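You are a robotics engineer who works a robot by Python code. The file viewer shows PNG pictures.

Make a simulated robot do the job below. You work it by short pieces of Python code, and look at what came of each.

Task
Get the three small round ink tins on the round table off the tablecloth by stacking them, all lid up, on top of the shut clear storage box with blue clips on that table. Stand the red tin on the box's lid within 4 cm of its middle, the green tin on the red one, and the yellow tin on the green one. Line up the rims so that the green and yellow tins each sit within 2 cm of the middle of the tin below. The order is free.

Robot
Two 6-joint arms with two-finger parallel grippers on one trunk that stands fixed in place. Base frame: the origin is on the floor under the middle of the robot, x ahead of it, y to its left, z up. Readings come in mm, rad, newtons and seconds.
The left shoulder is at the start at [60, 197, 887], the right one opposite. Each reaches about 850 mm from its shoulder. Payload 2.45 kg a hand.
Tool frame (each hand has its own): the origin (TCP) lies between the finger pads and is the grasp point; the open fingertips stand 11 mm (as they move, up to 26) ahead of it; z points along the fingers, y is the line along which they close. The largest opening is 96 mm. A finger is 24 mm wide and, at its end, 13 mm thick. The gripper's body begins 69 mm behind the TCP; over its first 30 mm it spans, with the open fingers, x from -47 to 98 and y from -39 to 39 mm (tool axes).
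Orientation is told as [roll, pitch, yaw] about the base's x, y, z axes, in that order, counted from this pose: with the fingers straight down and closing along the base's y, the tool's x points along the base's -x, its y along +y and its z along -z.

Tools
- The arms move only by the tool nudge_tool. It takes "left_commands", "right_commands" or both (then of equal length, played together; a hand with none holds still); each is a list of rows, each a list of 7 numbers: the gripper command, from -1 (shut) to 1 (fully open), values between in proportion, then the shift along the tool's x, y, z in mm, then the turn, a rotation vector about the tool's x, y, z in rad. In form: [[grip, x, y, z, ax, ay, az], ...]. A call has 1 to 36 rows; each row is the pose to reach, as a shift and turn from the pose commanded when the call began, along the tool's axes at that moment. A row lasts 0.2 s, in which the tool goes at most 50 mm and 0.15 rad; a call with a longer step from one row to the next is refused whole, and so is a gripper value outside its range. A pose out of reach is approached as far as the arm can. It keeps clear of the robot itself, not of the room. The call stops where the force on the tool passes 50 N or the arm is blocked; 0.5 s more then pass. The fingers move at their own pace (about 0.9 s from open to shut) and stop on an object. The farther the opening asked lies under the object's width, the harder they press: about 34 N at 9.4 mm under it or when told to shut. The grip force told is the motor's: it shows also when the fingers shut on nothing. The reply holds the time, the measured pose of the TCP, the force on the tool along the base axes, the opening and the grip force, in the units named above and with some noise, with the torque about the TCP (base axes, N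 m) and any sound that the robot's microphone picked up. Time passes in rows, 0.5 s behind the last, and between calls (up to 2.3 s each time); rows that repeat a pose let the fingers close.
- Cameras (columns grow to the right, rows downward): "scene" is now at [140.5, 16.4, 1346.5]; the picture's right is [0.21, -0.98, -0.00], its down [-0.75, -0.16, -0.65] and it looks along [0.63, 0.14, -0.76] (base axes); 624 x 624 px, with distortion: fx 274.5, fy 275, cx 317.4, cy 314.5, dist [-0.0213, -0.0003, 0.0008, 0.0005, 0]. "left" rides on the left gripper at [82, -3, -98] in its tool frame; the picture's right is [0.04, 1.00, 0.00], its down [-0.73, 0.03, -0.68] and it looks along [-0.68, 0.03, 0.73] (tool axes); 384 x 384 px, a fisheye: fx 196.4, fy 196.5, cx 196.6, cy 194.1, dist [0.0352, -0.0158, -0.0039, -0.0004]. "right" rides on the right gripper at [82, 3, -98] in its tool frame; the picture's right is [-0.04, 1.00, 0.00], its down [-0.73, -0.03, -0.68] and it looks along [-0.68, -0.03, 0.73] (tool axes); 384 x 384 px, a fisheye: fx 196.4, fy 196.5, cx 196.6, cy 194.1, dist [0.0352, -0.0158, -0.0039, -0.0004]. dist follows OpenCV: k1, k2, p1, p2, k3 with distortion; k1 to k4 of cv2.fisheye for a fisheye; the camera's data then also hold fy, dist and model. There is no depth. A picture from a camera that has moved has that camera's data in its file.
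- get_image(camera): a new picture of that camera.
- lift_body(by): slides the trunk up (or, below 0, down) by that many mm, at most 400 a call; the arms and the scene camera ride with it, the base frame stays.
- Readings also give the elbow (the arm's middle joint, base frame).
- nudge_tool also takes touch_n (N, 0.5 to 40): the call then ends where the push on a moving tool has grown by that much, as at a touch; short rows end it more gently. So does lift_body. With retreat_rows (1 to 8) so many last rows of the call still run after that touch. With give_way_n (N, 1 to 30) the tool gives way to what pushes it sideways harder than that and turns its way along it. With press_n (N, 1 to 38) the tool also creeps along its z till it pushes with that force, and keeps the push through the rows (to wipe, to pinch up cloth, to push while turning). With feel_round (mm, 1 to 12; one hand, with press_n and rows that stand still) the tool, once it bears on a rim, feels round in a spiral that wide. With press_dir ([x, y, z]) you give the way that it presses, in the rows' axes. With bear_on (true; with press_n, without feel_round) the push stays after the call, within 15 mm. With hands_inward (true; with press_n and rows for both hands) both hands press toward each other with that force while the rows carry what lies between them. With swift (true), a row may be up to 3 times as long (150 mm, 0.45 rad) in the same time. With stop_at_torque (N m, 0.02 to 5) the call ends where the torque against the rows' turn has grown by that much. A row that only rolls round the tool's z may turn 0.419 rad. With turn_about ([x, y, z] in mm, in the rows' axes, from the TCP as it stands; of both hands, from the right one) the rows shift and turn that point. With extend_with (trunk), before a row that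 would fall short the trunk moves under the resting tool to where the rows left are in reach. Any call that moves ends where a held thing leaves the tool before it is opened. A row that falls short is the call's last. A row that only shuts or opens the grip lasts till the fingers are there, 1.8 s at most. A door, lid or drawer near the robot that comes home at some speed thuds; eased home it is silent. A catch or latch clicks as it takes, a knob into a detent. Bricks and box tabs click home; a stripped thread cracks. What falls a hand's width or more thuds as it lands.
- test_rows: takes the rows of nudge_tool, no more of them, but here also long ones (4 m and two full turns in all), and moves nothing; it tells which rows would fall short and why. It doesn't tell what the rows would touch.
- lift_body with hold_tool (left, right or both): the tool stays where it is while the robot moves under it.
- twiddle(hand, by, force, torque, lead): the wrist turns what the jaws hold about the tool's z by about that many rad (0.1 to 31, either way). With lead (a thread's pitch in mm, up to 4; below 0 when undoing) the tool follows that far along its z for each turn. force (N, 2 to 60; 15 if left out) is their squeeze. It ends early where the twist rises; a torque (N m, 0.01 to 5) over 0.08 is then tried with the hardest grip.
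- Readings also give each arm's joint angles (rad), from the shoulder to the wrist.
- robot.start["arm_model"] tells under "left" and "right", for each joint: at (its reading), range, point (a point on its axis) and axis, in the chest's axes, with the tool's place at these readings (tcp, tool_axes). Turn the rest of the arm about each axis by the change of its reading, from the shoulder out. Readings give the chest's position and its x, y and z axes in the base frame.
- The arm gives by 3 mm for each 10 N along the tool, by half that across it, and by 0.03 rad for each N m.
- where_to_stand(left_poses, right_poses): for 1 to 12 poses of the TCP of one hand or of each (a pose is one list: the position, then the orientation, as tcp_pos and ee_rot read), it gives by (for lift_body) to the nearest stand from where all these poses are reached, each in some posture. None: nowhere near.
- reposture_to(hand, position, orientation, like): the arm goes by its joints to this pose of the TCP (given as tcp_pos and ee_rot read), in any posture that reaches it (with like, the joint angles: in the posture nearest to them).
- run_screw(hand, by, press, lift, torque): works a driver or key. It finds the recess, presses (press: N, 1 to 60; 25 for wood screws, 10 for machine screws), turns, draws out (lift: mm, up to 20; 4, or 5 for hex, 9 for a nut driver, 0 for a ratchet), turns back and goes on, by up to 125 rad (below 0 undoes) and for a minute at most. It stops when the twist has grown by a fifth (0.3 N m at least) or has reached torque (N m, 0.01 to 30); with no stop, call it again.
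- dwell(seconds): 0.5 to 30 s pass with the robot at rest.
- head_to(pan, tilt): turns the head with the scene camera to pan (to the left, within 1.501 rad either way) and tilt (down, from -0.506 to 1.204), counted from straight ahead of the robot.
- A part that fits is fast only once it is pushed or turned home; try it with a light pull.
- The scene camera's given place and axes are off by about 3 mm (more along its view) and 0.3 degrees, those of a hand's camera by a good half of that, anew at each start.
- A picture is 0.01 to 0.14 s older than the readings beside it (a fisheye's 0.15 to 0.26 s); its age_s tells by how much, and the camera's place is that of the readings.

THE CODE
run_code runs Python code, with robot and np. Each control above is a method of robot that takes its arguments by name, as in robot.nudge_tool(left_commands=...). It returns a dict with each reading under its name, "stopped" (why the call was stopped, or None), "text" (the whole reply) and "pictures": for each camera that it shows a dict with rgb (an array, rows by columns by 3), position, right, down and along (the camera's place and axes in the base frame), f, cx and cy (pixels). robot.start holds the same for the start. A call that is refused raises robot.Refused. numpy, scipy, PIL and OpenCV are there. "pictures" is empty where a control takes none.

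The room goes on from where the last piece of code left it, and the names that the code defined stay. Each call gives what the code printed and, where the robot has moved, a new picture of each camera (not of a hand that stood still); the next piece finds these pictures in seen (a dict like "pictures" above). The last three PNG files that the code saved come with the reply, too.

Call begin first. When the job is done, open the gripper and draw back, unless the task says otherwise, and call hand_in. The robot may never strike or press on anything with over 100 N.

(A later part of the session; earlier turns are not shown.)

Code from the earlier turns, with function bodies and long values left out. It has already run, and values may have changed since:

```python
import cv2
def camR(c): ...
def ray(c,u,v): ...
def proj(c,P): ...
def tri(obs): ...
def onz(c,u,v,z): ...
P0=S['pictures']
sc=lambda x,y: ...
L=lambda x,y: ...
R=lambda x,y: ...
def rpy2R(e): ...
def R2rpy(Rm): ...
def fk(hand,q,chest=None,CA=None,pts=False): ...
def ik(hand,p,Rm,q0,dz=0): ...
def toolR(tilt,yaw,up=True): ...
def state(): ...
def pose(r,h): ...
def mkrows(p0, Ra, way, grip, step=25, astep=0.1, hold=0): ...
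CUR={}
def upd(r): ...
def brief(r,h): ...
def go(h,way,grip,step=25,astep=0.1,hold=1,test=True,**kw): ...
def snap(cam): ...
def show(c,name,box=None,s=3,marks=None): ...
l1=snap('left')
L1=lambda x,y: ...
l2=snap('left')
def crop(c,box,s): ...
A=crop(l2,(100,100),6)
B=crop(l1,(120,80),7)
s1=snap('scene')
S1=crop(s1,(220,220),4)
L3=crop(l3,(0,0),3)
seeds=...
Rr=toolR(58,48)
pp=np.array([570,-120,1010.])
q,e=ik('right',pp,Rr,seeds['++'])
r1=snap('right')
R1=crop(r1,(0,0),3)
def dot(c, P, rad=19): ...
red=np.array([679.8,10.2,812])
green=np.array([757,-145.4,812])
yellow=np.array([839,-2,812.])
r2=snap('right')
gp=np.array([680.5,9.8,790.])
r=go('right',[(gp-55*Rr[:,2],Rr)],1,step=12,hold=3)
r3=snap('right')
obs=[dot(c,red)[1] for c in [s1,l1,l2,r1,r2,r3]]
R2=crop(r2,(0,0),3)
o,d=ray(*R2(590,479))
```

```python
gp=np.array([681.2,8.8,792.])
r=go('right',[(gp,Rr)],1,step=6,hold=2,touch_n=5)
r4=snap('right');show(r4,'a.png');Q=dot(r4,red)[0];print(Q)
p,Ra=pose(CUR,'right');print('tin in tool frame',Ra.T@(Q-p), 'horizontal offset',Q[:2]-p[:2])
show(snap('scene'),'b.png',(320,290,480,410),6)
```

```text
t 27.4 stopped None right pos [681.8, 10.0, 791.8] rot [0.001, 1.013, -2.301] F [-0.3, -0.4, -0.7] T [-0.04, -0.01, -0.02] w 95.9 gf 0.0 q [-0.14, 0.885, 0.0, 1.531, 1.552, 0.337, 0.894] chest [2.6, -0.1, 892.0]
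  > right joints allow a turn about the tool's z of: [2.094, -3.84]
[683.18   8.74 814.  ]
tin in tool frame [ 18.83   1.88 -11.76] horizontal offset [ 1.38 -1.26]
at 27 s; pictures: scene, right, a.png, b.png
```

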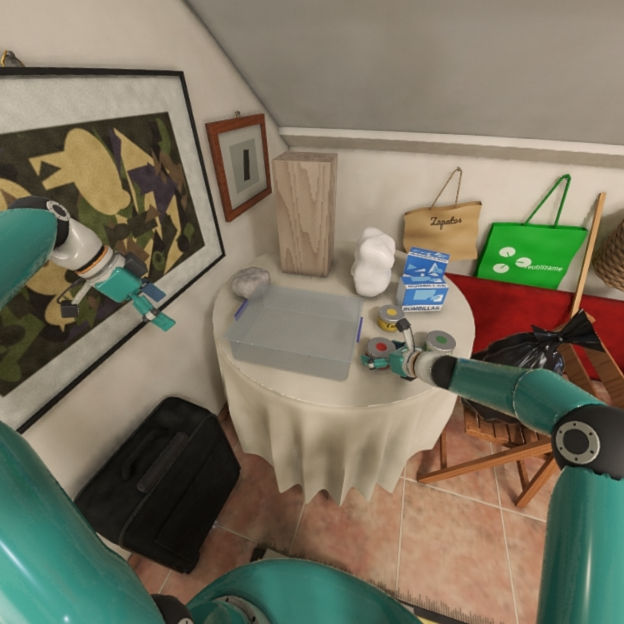

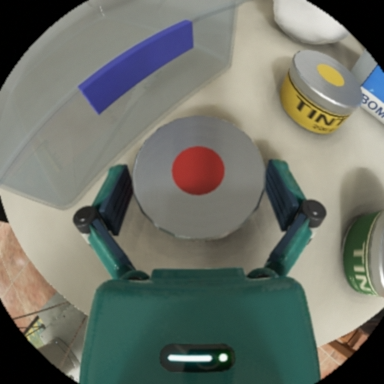

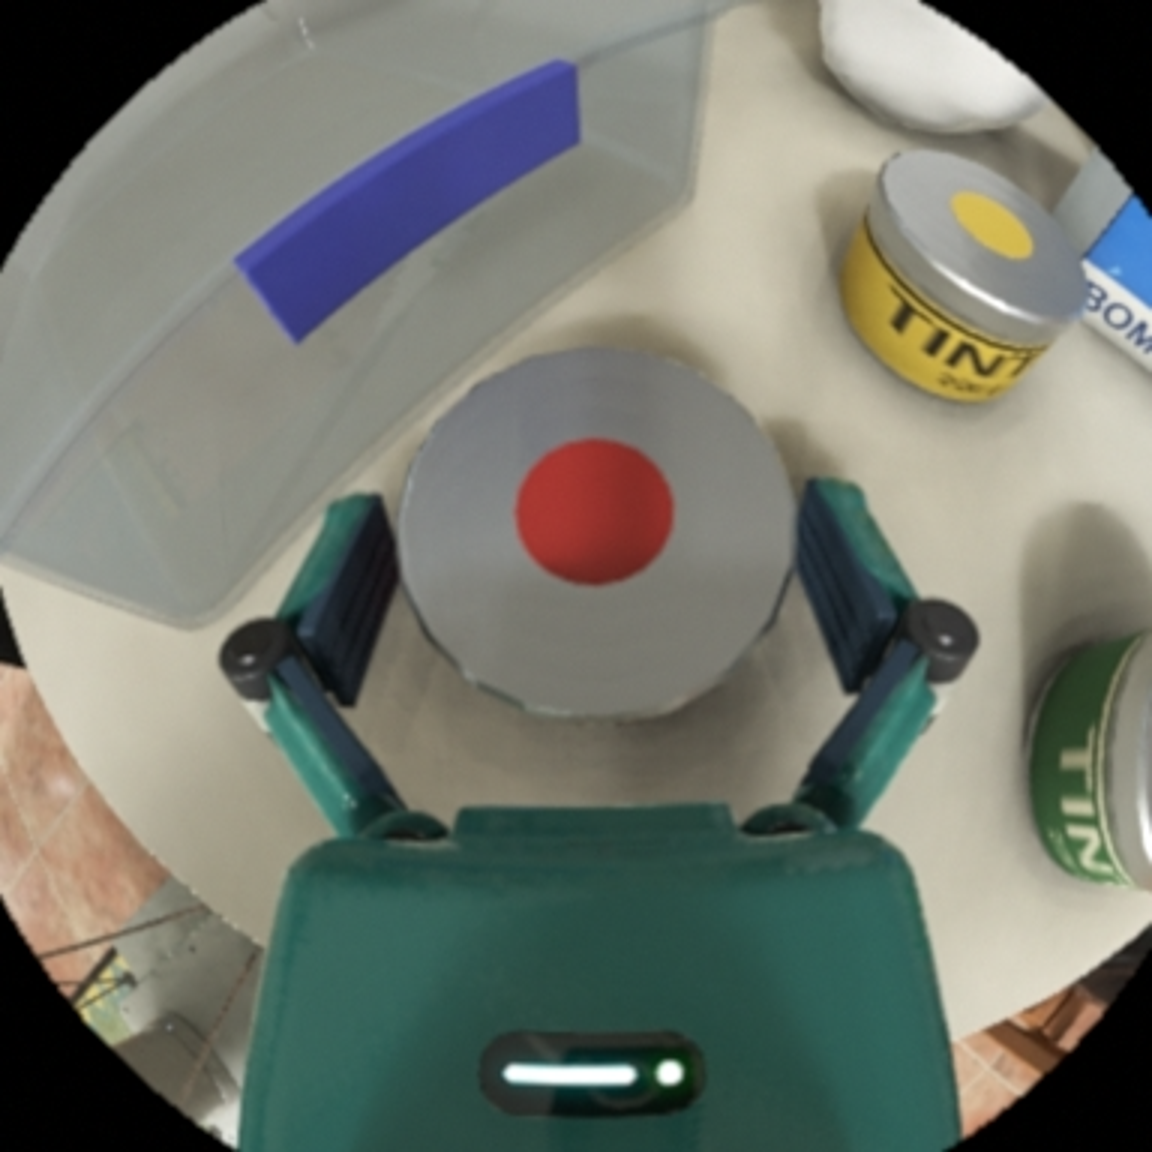

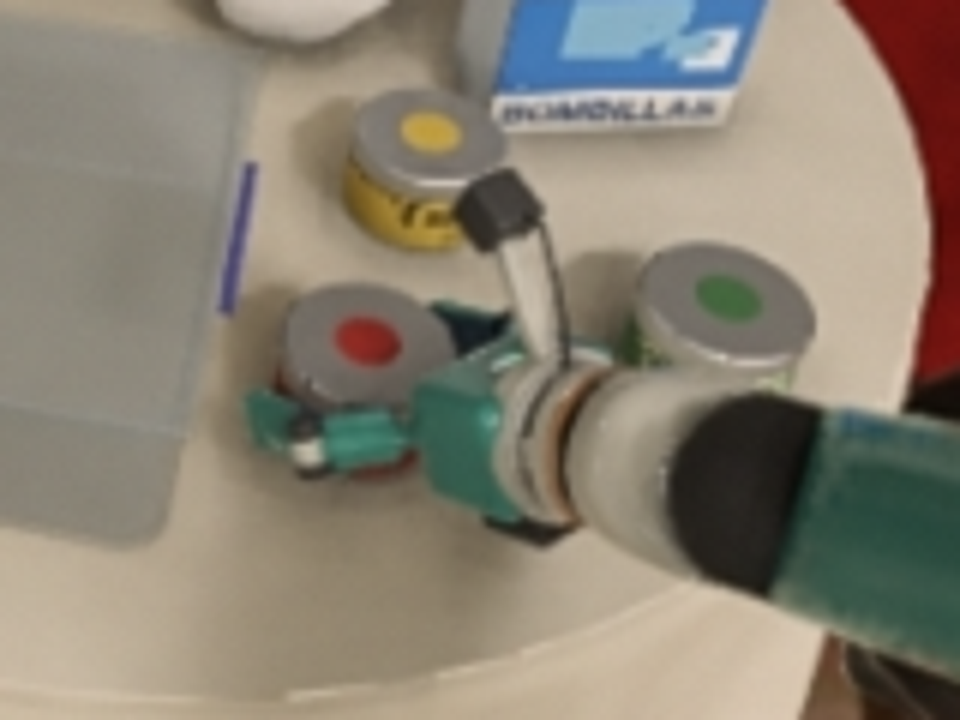

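```python
def grip(h,vals):
    r=upd(robot.nudge_tool(**{h+'_commands':[[float(g),0,0,0,0,0,0] for g in vals]}));brief(r,h);return r
def shift(h,d,g,step=10,hold=2,**kw):
    p,Ra=pose(CUR,h);return go(h,[(p+np.array(d,float),Ra)],g,step=step,hold=hold,**kw)
r=shift('right',[1.2,1.3,-1],1,hold=1)
r=grip('right',[0.85,0.7,0.6,0.5,0.4,0.3,0.2,0.2,0.2])
pg_red=pose(CUR,'right')
r=shift('right',[0,0,25],0.2,step=6,hold=3)
r5=snap('right');show(r5,'a.png')
show(snap('scene'),'b.png',(320,290,480,410),6)
```

```text
t 27.9 stopped None right pos [682.7, 11.3, 791.4] rot [0.002, 1.014, -2.302] F [0.2, 0.0, 1.2] T [0.01, 0.03, -0.01] w 95.9 gf 0.1 q [-0.14, 0.89, 0.0, 1.527, 1.553, 0.337, 0.894] chest [2.6, -0.1, 892.0]
  > right joints allow a turn about the tool's z of: [2.094, -4.014]
t 31.1 stopped None right pos [682.9, 11.6, 791.3] rot [-0.007, 1.01, -2.305] F [-0.4, 0.3, 0.7] T [0.03, -0.05, 0.01] w 77.2 gf 32.3 q [-0.141, 0.89, 0.0, 1.52, 1.52, 0.333, 0.929] chest [2.6, 0.0, 892.0]
  > right joints allow a turn about the tool's z of: [2.094, -4.014]
t 33.0 stopped None right pos [681.9, 9.5, 817.9] rot [-0.006, 1.006, -2.306] F [-0.2, -0.1, -2.9] T [-0.01, 0.0, 0.01] w 77.2 gf 32.5 q [-0.159, 0.841, 0.0, 1.518, 1.379, 0.326, 1.093] chest [2.8, -0.1, 892.0]
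  > right joints allow a turn about the tool's z of: [1.92, -4.014]
at 33 s; pictures: scene, right, a.png, b.png
```

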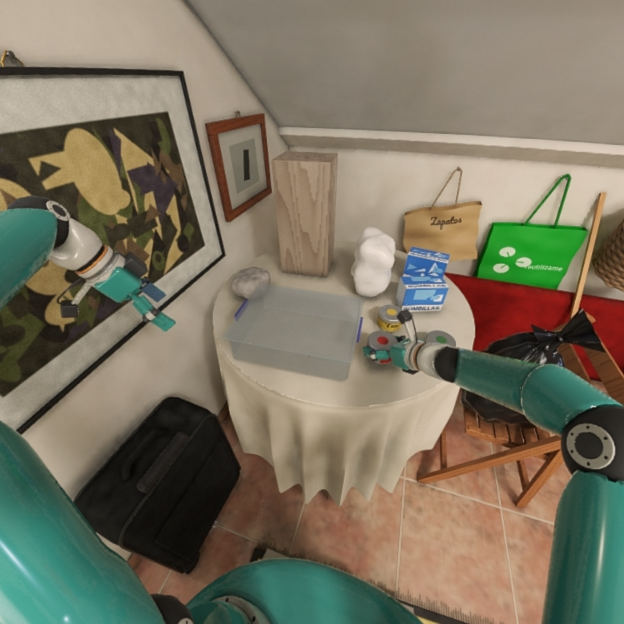

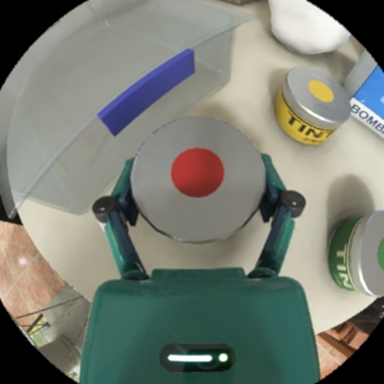

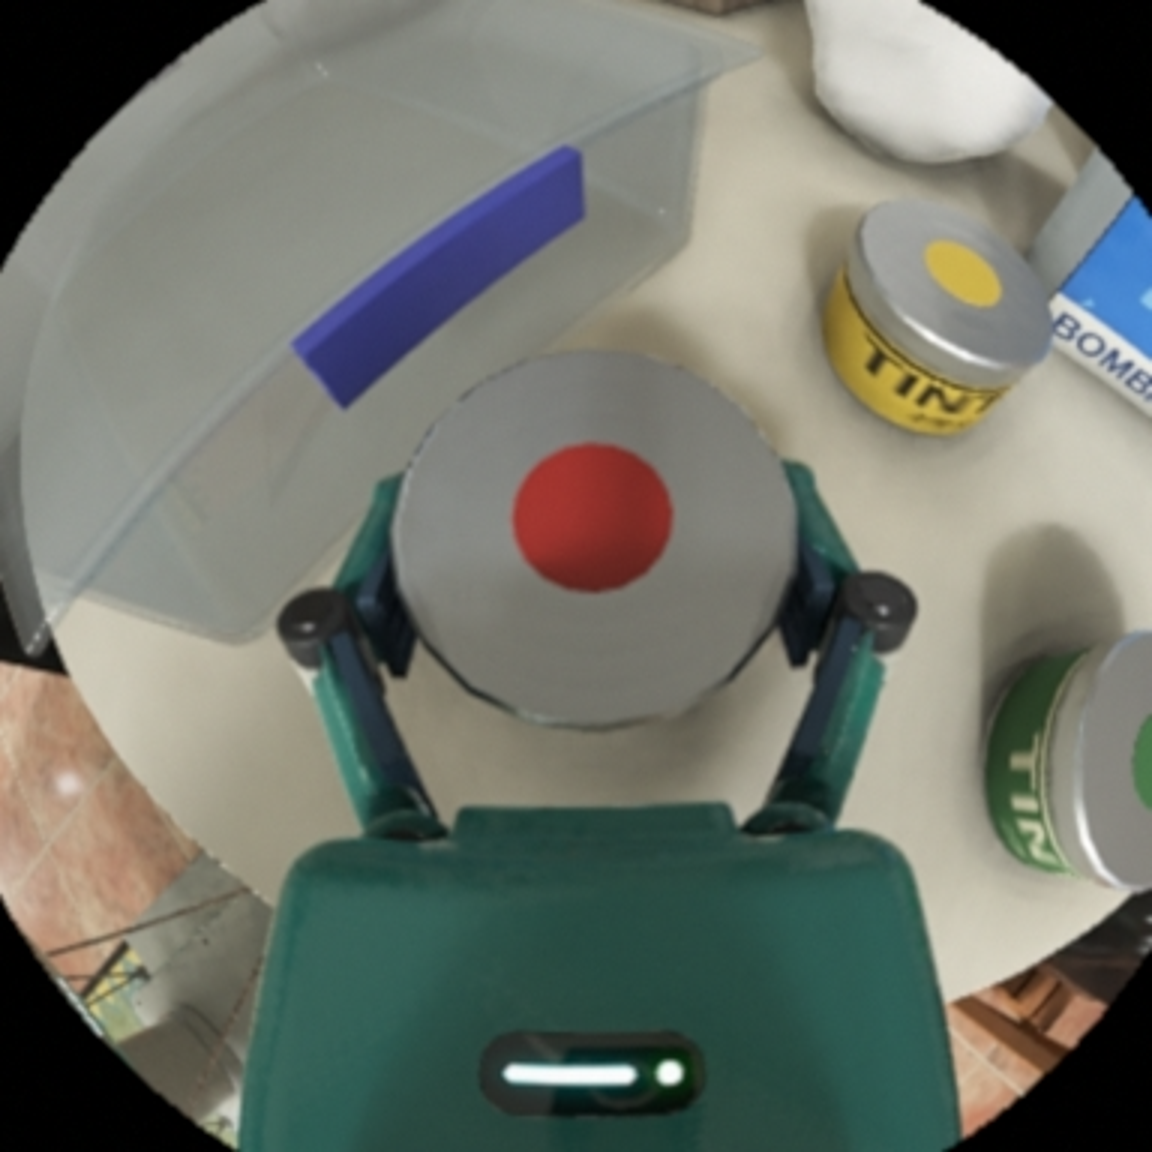

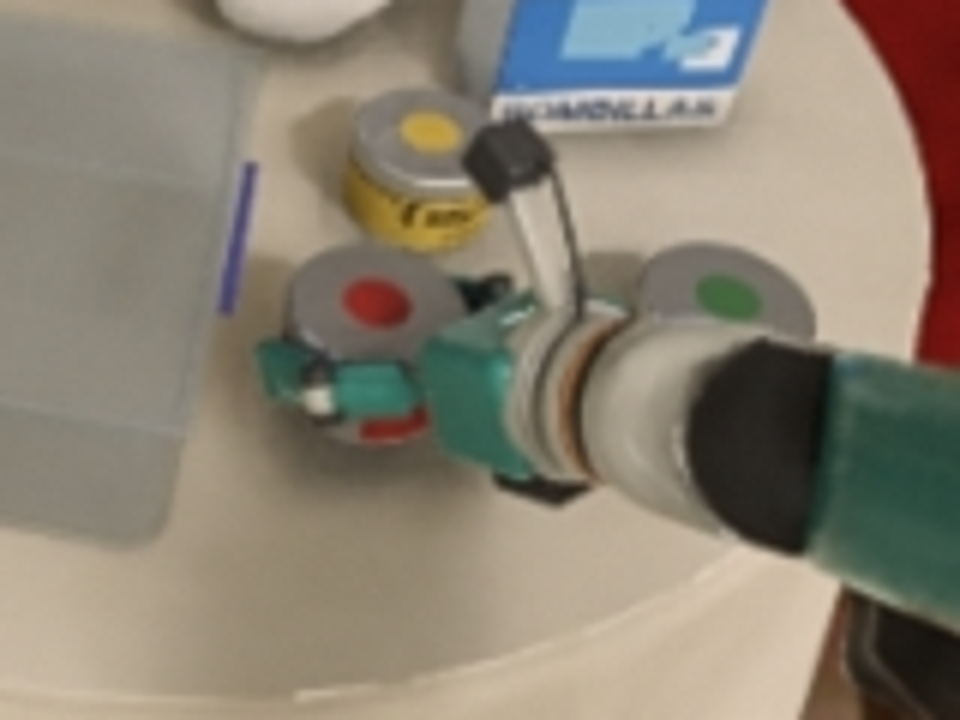

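```python
r=go('right',[([681,2,862],Rr)],0.2,step=10,hold=1)
r=upd(robot.lift_body(by=80));brief(r,'right')
Rb=toolR(58,54)
mid=np.array([686,248.])
r=go('right',[([mid[0],mid[1],925],Rb)],0.2,step=16,hold=3)
r6=snap('right');show(r6,'a.png')
l4=snap('left');show(l4,'c.png',(100,80,300,280),5)
s2=snap('scene');show(s2,'b.png',(210,260,410,420),5)
```

```text
t 34.3 stopped None right pos [680.7, 3.2, 860.3] rot [0.013, 1.008, -2.293] F [0.1, -0.6, -2.3] T [-0.01, 0.02, 0.01] w 77.2 gf 32.3 q [-0.178, 0.759, 0.0, 1.508, 1.131, 0.337, 1.361] chest [2.7, -0.1, 892.0]
  > right joints allow a turn about the tool's z of: [1.571, -4.363]
t 35.9 stopped None right pos [680.8, 3.6, 939.4] rot [0.003, 1.017, -2.308] F [-0.3, 0.6, -2.3] T [0.01, 0.0, 0.03] w 77.2 gf 32.8 q [-0.176, 0.759, 0.0, 1.515, 1.182, 0.333, 1.318] chest [5.1, 0.6, 971.3]
t 40.4 stopped None right pos [686.0, 246.2, 926.3] rot [0.013, 1.009, -2.186] F [0.3, -0.4, -2.2] T [0.04, 0.0, 0.02] w 77.2 gf 32.7 q [-0.531, 1.222, 0.0, 0.873, 0.447, 0.339, 2.246] chest [4.7, 0.7, 971.4]
  > right joints allow a turn about the tool's z of: [0.698, -5.236]
at 40 s; pictures: scene, right, left, a.png, c.png, b.png
```

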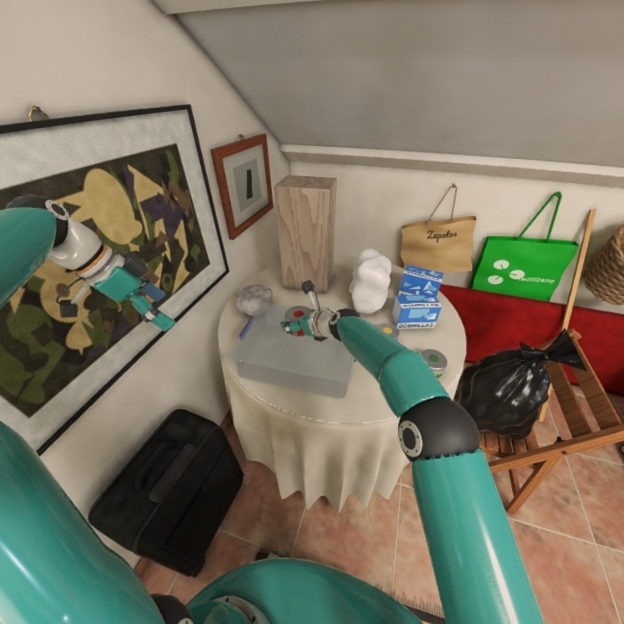

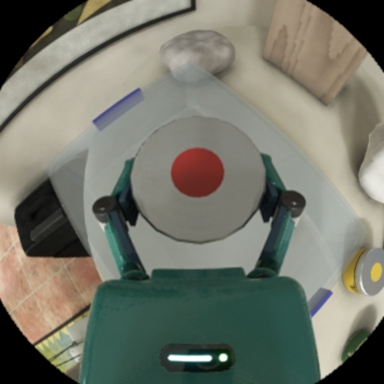

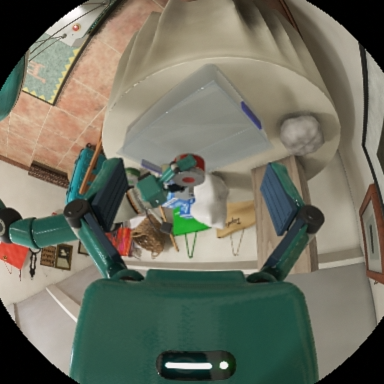

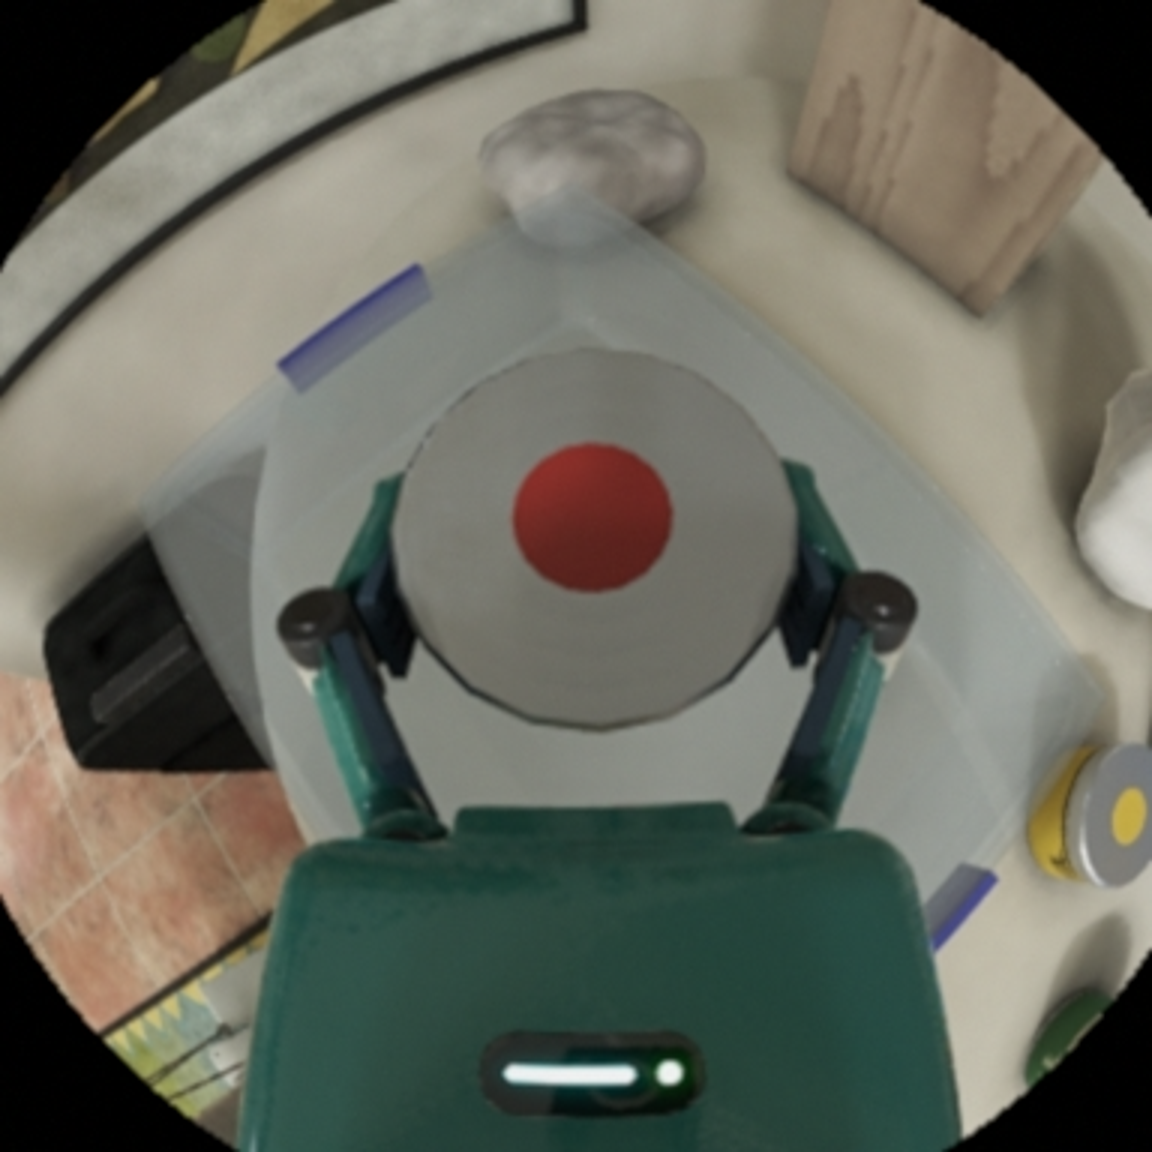

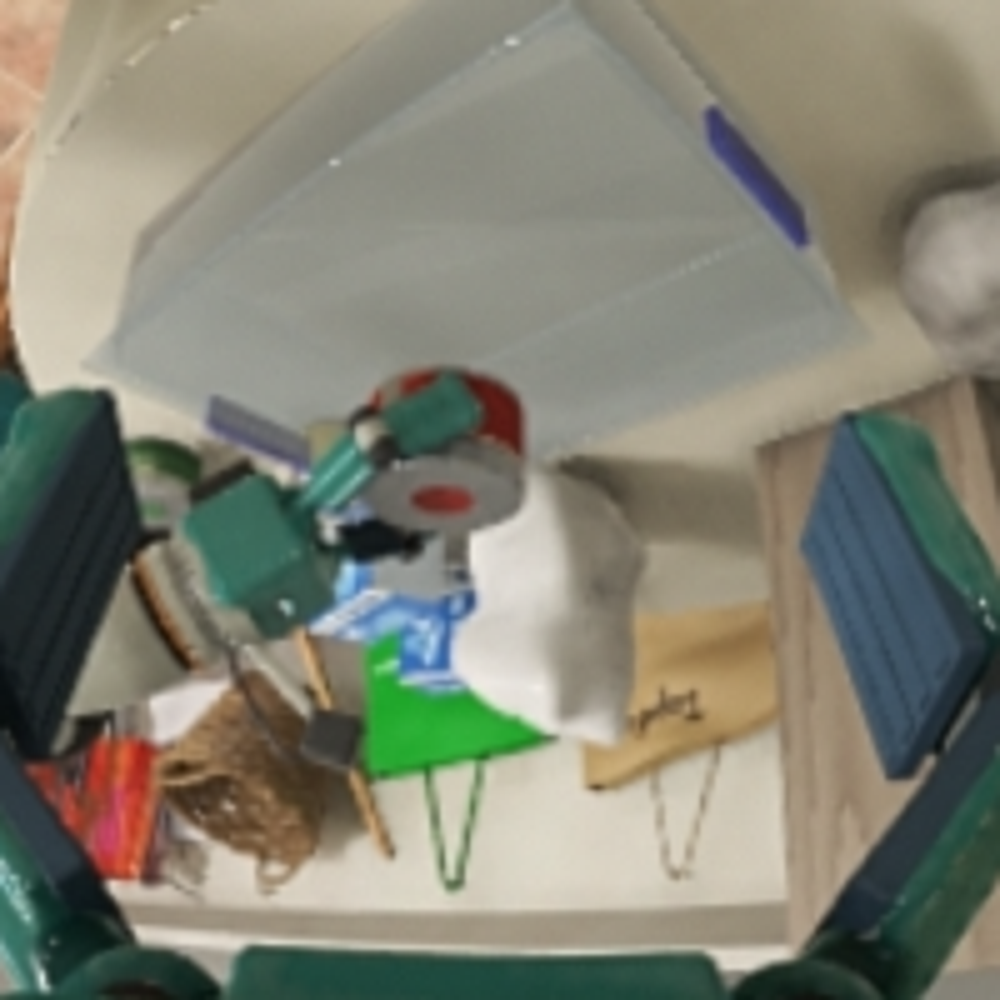

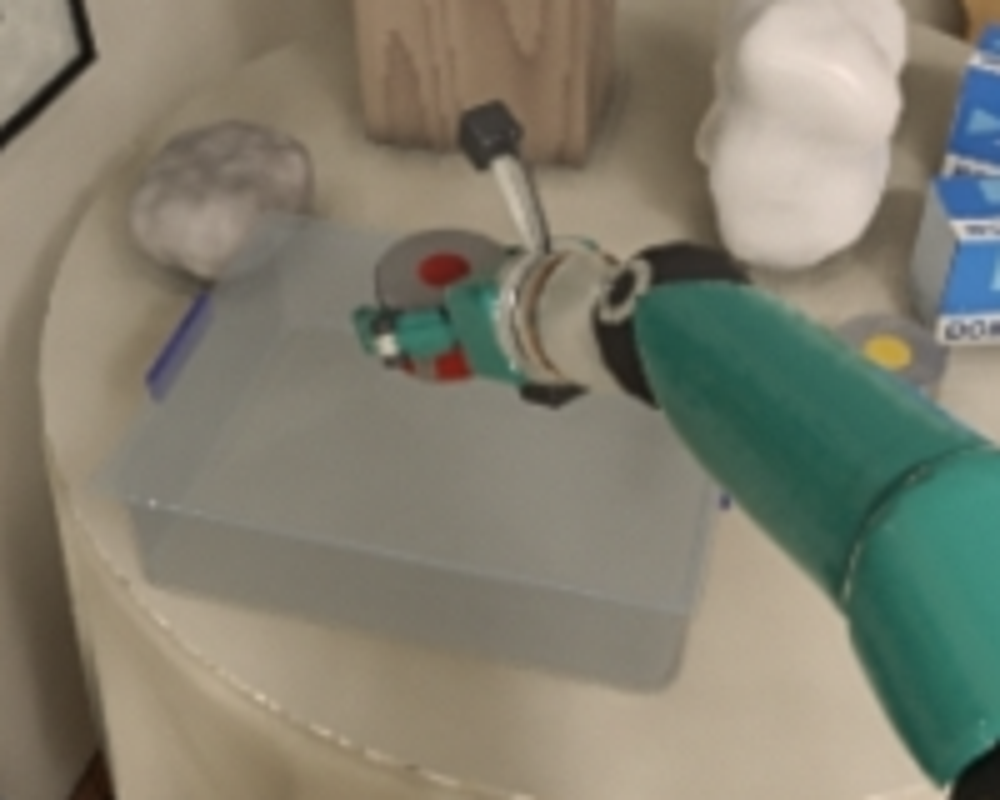

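```python
R6=crop(r6,(0,0),3);L4=crop(l4,(100,80),5)
cs=np.array([onz(*R6(137,505),857),onz(*R6(575,183),857),onz(*R6(1107,695),857)]);print(cs,(cs[0]+cs[2])/2)
print('fl',tri([R6(575,183),L4(877,342),S1(168,254)]),'nr',tri([L4(80,366),A(858,372),S1(525,569)]))
r=go('right',[([687,248,896],Rb)],0.2,step=8,hold=1,touch_n=3)
if not r['stopped']:
    r=shift('right',[0,0,-20],0.2,step=1.2,hold=0,touch_n=3)
r=upd(robot.dwell(seconds=0.6));brief(r,'right')
show(snap('right'),'a.png')
show(snap('left'),'c.png',(140,110,240,210),8)
```

```text
[[550.  409.2 857. ]
 [807.8 426.8 857. ]
 [829.3  89.2 857. ]] [689.65 249.2  857.  ]
fl (array([813.4, 430. , 851.4]), [3.0, 1.9, 4.3]) nr (array([570.3,  71.8, 853.9]), [2.2, 2.9, 3.1])
t 42.1 stopped None right pos [685.0, 248.7, 895.9] rot [0.002, 1.013, -2.194] F [-0.3, 0.7, -2.1] T [0.04, -0.01, 0.02] w 77.2 gf 32.4 q [-0.518, 1.264, 0.0, 0.89, 0.562, 0.295, 2.124] chest [4.8, 0.7, 971.4]
  > right joints allow a turn about the tool's z of: [0.873, -5.061]
t 44.8 stopped stopped in row 11 (right hand): the force on the tool changed by as much as was asked; the commanded pose now lies on the row's line, as far along as the tool got right pos [686.1, 249.5, 886.5] rot [-0.001, 1.009, -2.2] F [0.1, -0.3, -1.6] T [0.0, 0.02, -0.04] w 77.2 gf 32.2 q [-0.513, 1.279, 0.0, 0.887, 0.595, 0.288, 2.089] chest [4.6, 0.7, 971.4]
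  > right joints allow a turn about the tool's z of: [0.873, -5.061]
  > stopped in row 11 (right hand): the force on the tool changed by as much as was asked; the commanded pose now lies on the row's line, as far along as the tool got
t 45.4 stopped None right pos [686.0, 249.7, 886.5] rot [0.001, 1.013, -2.197] F [0.8, 0.2, -1.4] T [0.01, 0.01, 0.04] w 77.2 gf 32.2 q [-0.513, 1.279, 0.0, 0.887, 0.595, 0.286, 2.089] chest [4.6, 0.7, 971.4]
at 45 s; pictures: scene, right, a.png, c.png
```

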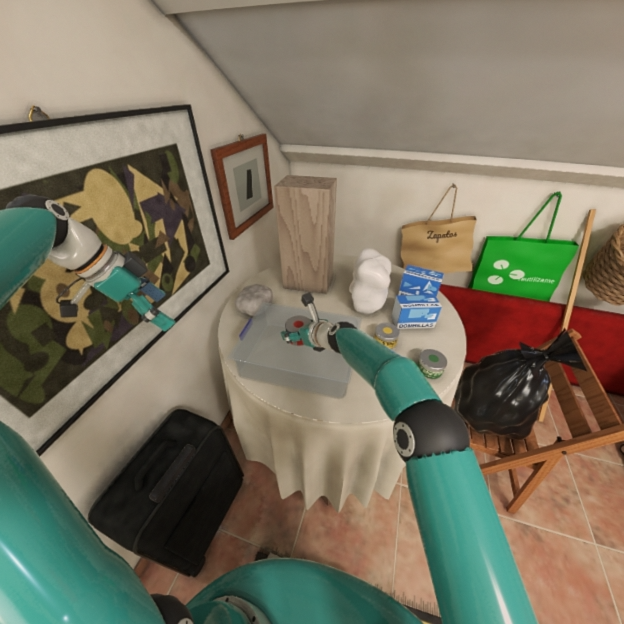

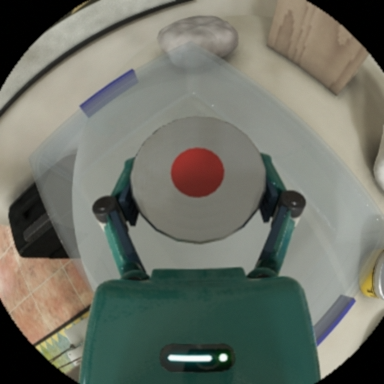

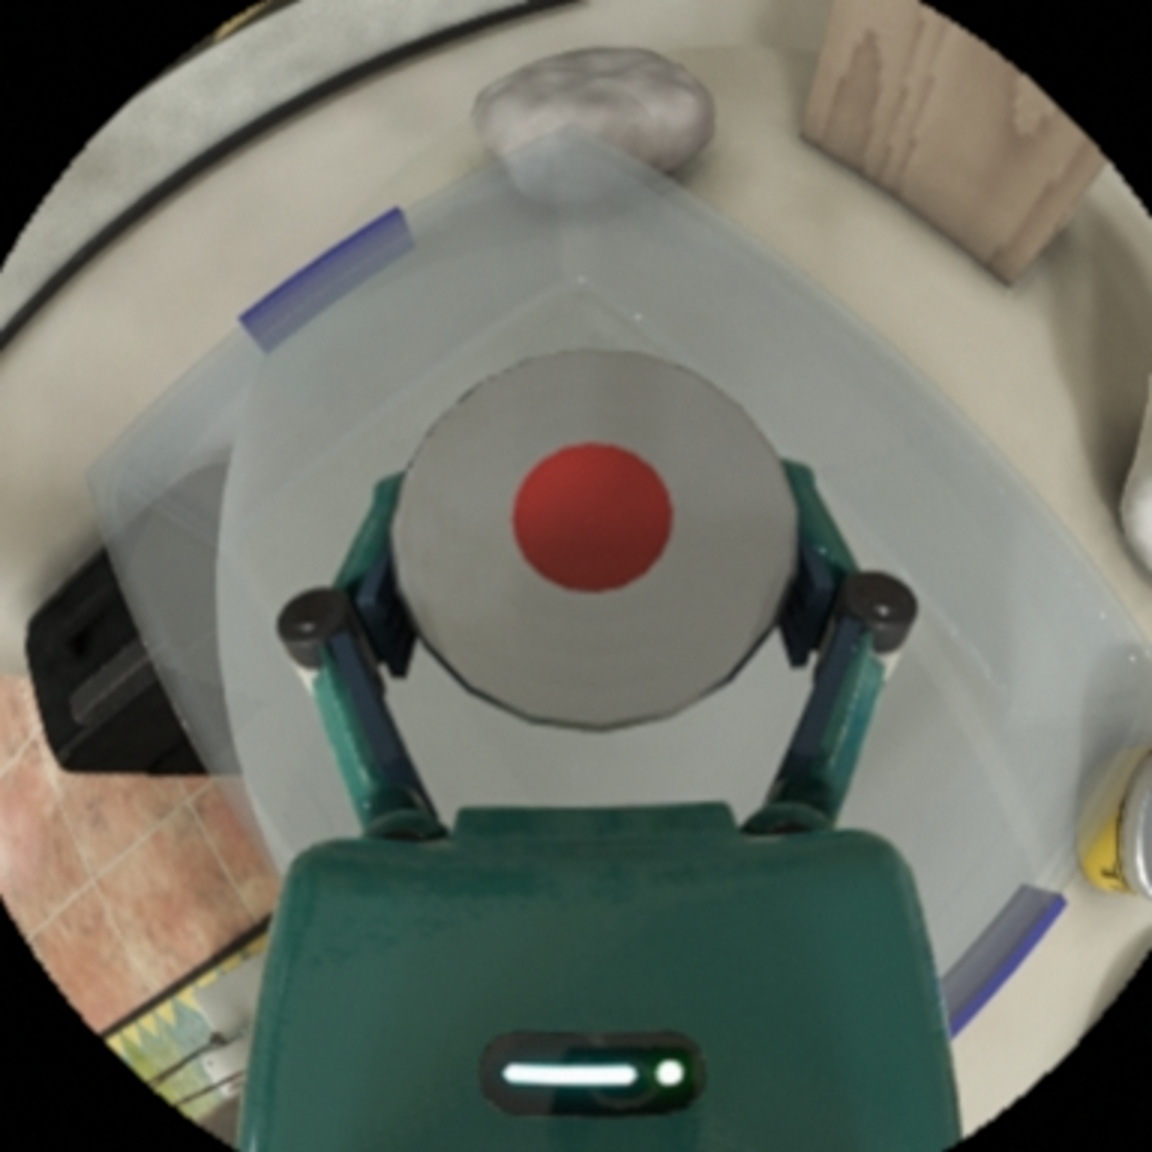

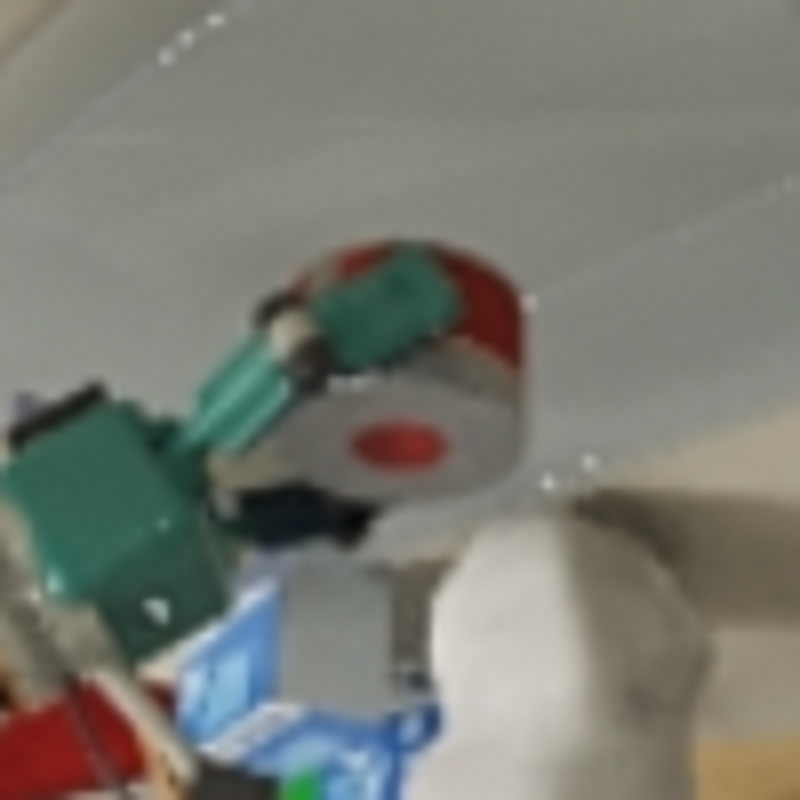

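```python
def settle(h,g,target=-0.3,n=5):
    for i in range(n):
        if CUR[h+'_contact_force'][2]>target: break
        p,Ra=pose(CUR,h);d=Ra.T@np.array([0,0,-0.6])
        r=upd(robot.nudge_tool(**{h+'_commands':[[g,*map(float,d),0,0,0]]*4}))
        print('settle',r[h+'_tcp_pos'],r[h+'_contact_force'],r[h+'_torque'])
    return CUR[h+'_contact_force'][2]>target
ok=settle('right',0.2)
print(ok)
if ok:
    pl_red=pose(CUR,'right')
    r=grip('right',[0.45,0.55,0.65,0.75,0.85,1,1,1])
    r7=snap('right')
    r=shift('right',-70*Rb[:,2],1,step=8,hold=1,touch_n=5)
    r8=snap('right');show(r8,'a.png')
    l5=snap('left');show(l5,'c.png',(140,110,240,210),8)
```

```text
settle [686.0, 249.2, 886.4] [-0.1, 0.1, 0.3] [0.03, 0.1, -0.03]
True
t 48.8 stopped None right pos [685.0, 248.9, 885.8] rot [0.004, 1.01, -2.199] F [0.5, 0.4, -0.1] T [0.0, 0.0, -0.02] w 95.9 gf 0.0 q [-0.513, 1.281, 0.0, 0.883, 0.588, 0.288, 2.094] chest [3.3, -0.4, 970.7]
  > right joints allow a turn about the tool's z of: [0.873, -5.061]
t 52.6 stopped None right pos [651.5, 202.3, 922.8] rot [-0.002, 1.01, -2.2] F [1.1, 0.0, 0.0] T [-0.03, -0.02, -0.03] w 95.9 gf 0.0 q [-0.492, 1.023, 0.0, 1.272, 0.991, 0.206, 1.67] chest [3.0, -0.4, 970.7]
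  > right joints allow a turn about the tool's z of: [1.396, -4.712]
at 53 s; pictures: scene, right, a.png, c.png
```

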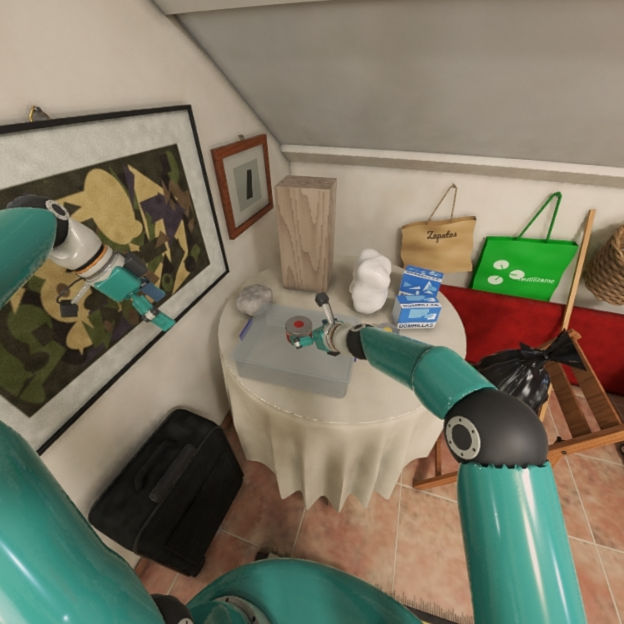

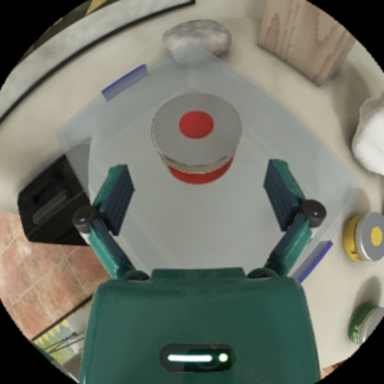

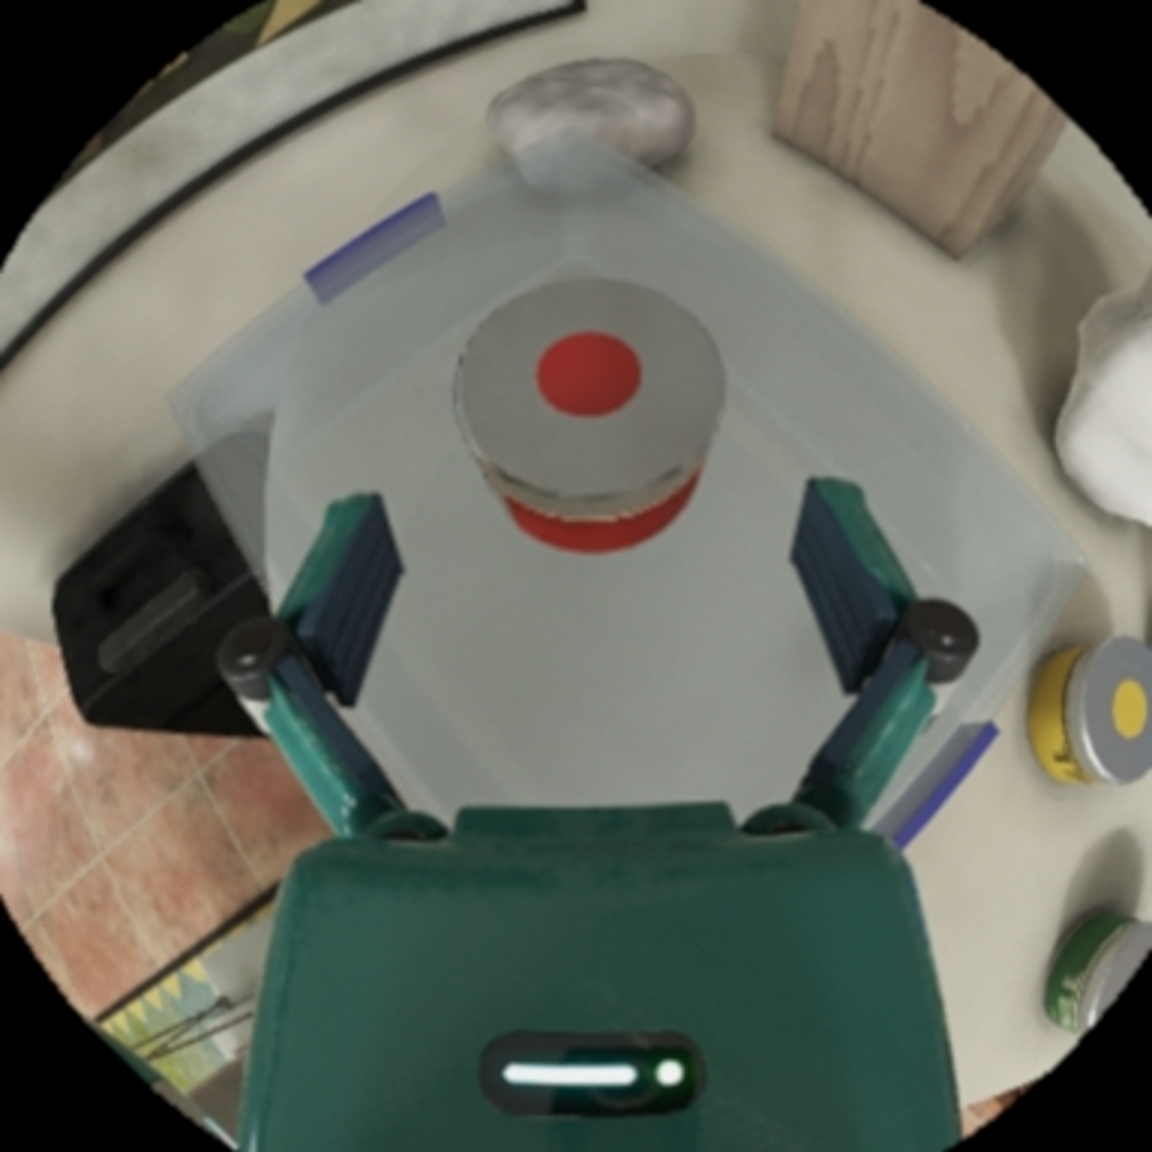

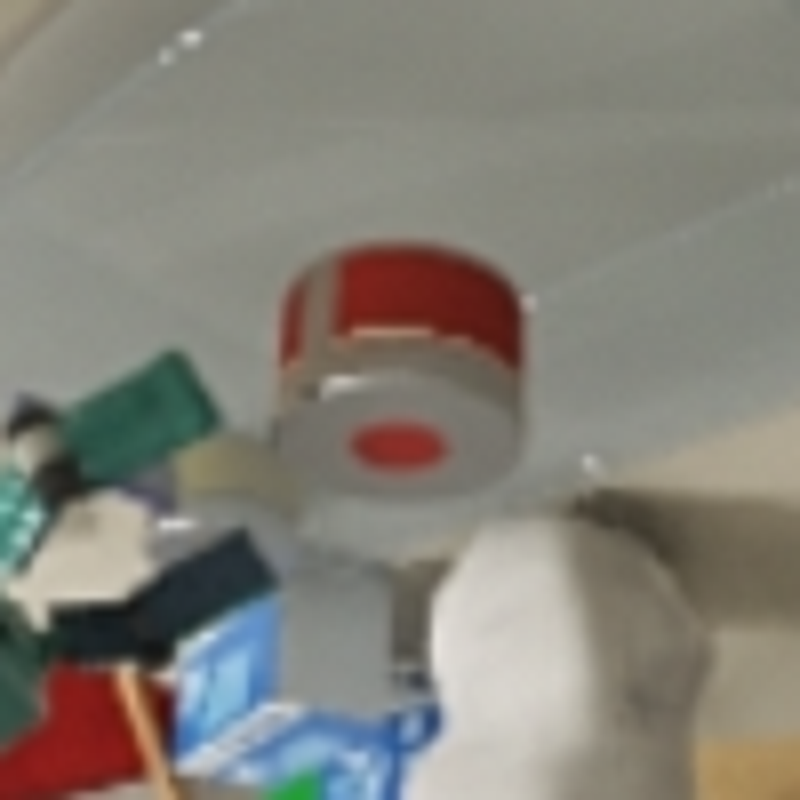

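```python
redB=np.array([686,249,909.])
print(dot(r7,redB)[0::2],dot(r8,redB)[0::2],dot(l5,redB)[0::2]);print(tri([dot(c,redB)[1] for c in (r7,r8,l5)]))
Rg=toolR(58,32)
gp=np.array([758,-146,791.])
pre=gp-110*Rg[:,2]
r=go('right',[([635,150,950],Rb),(pre+[0,0,90],Rg)],1,step=22,hold=1)
if r and not r['stopped']:
    r=upd(robot.lift_body(by=-80));brief(r,'right')
    r=go('right',[(pre,Rg)],1,step=10,hold=3)
    g1=snap('right');show(g1,'a.png');green[2]=814;print(dot(g1,green)[0::2])
```

```text
(array([684.35, 249.35, 909.  ]), np.float64(14.259047647016834)) (array([683.33, 247.68, 909.  ]), np.float64(14.186311202694718)) (array([679.57, 252.77, 909.  ]), np.float64(13.572834878125825))
(array([684.4, 249.6, 906.1]), [0.9, 0.2, 0.8])
t 57.7 stopped None right pos [677.1, -196.1, 937.5] rot [-0.009, 1.017, -2.593] F [0.6, 0.2, 0.3] T [0.01, 0.0, -0.01] w 95.9 gf 0.1 q [0.14, 0.578, 0.0, 1.66, 1.314, 0.363, 1.14] chest [2.9, -0.5, 970.7]
  > right joints allow a turn about the tool's z of: [1.745, -4.189]
t 59.3 stopped None right pos [676.7, -195.8, 859.3] rot [-0.009, 1.017, -2.593] F [-0.3, 0.2, -0.1] T [0.02, -0.01, -0.01] w 95.9 gf 0.0 q [0.141, 0.578, 0.0, 1.658, 1.314, 0.365, 1.141] chest [2.4, 0.4, 891.3]
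t 60.3 stopped None right pos [679.9, -194.7, 848.5] rot [0.004, 1.011, -2.58] F [0.4, 0.6, 0.4] T [-0.01, 0.03, 0.03] w 95.9 gf 0.1 q [0.143, 0.6, 0.0, 1.655, 1.356, 0.356, 1.087] chest [2.9, 0.5, 891.3]
  > right joints allow a turn about the tool's z of: [1.92, -4.189]
(array([ 757.78, -148.2 ,  814.  ]), np.float64(14.31474726395179))
at 60 s; pictures: scene, right, left, a.png
```

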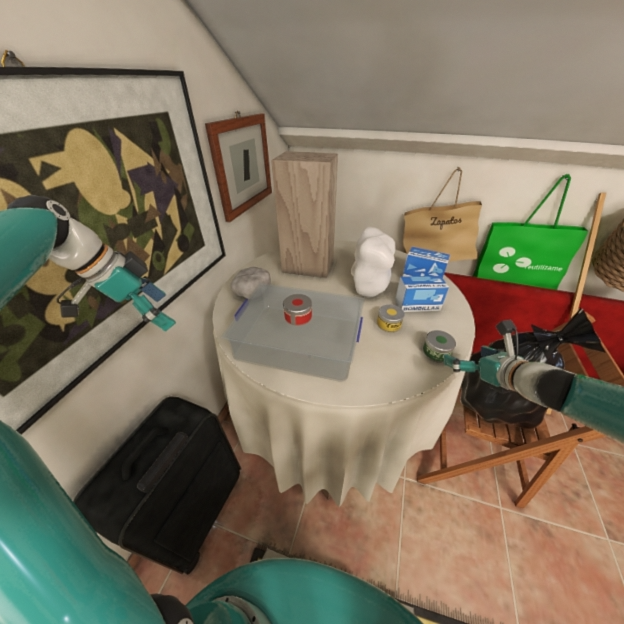

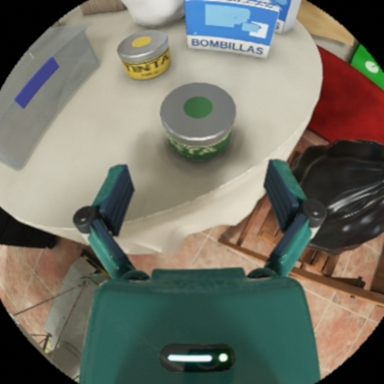

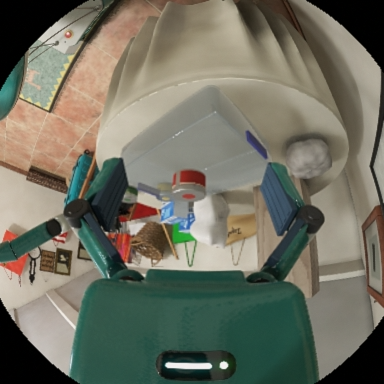

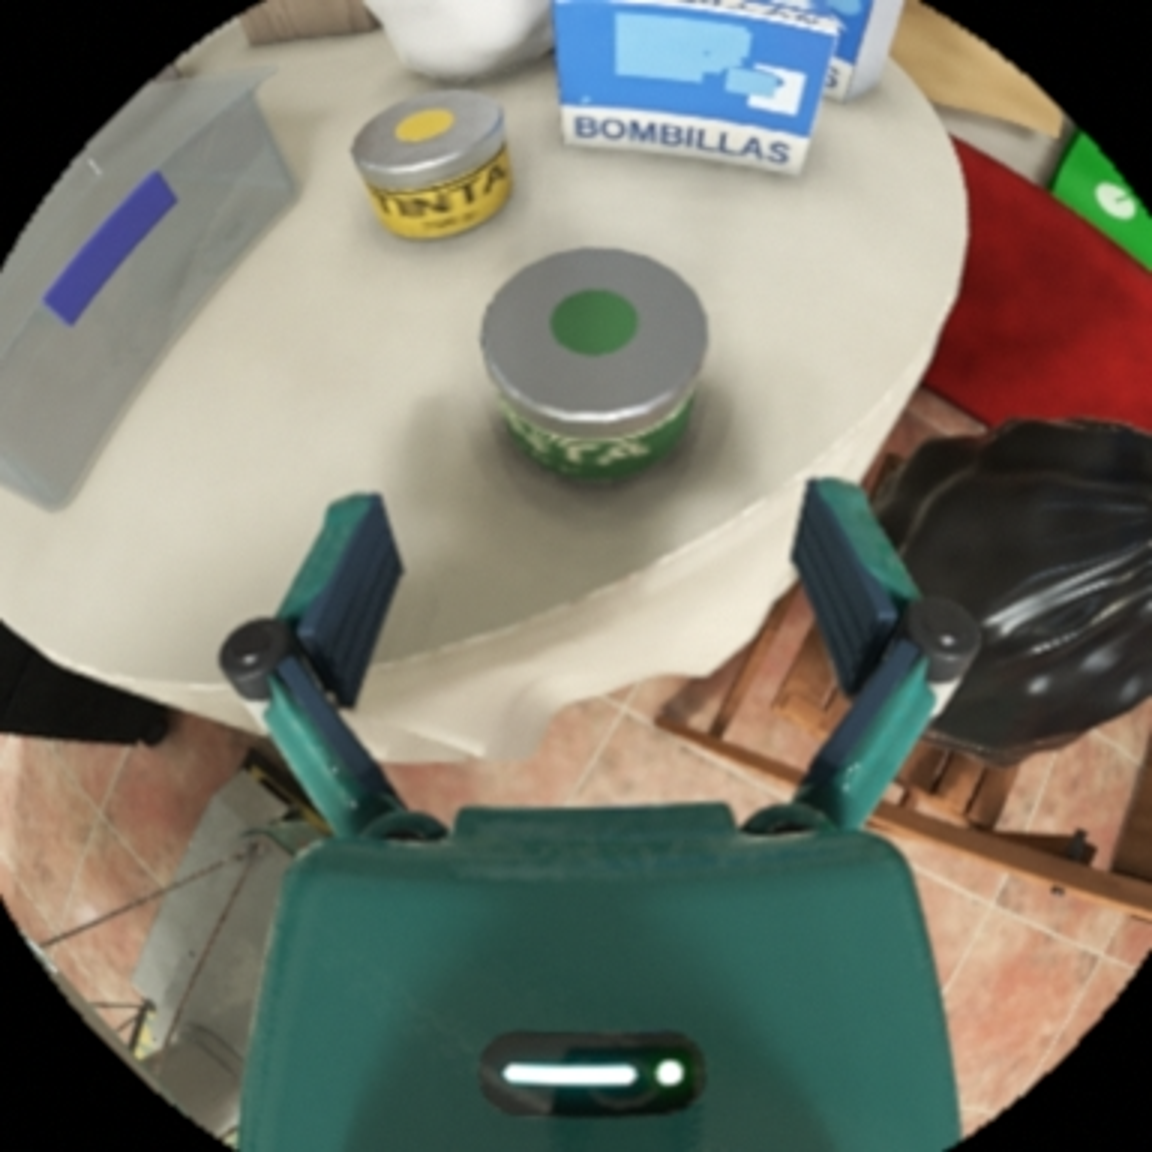

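```python
gp=np.array([759,-147,792.])
r=go('right',[(gp-50*Rg[:,2],Rg)],1,step=10,hold=3)
g2=snap('right');Q=dot(g2,green)[0];print(Q)
if np.linalg.norm(Q[:2]-gp[:2])<6:
    gp=np.array([Q[0]+1,Q[1]+1,792.])
    r=go('right',[(gp,Rg)],1,step=6,hold=2,touch_n=5)
g3=snap('right');show(g3,'a.png');Q,_,rr=dot(g3,green);p,Ra=pose(CUR,'right');print(Q,rr,'tin in tool frame',Ra.T@(Q-p),'horizontal offset',Q[:2]-p[:2])
```

```text
t 62.2 stopped None right pos [721.9, -169.7, 816.9] rot [0.004, 1.013, -2.579] F [0.0, 0.0, 0.2] T [0.0, -0.02, -0.03] w 95.9 gf 0.1 q [0.105, 0.763, 0.0, 1.484, 1.34, 0.328, 1.129] chest [3.3, -0.6, 891.9]
  > right joints allow a turn about the tool's z of: [1.745, -4.189]
[ 758.07 -148.33  814.  ]
t 64.7 stopped None right pos [758.9, -147.2, 790.9] rot [0.004, 1.012, -2.579] F [-0.4, -0.9, -0.4] T [-0.01, 0.03, 0.03] w 95.9 gf 0.1 q [0.073, 0.916, 0.0, 1.292, 1.222, 0.316, 1.274] chest [3.5, -0.7, 891.9]
  > right joints allow a turn about the tool's z of: [1.571, -4.363]
[ 759.22 -147.93  814.  ] 14.172280627406865 tin in tool frame [ 19.53   0.84 -12.34] horizontal offset [ 0.32 -0.73]
at 65 s; pictures: scene, right, a.png
```

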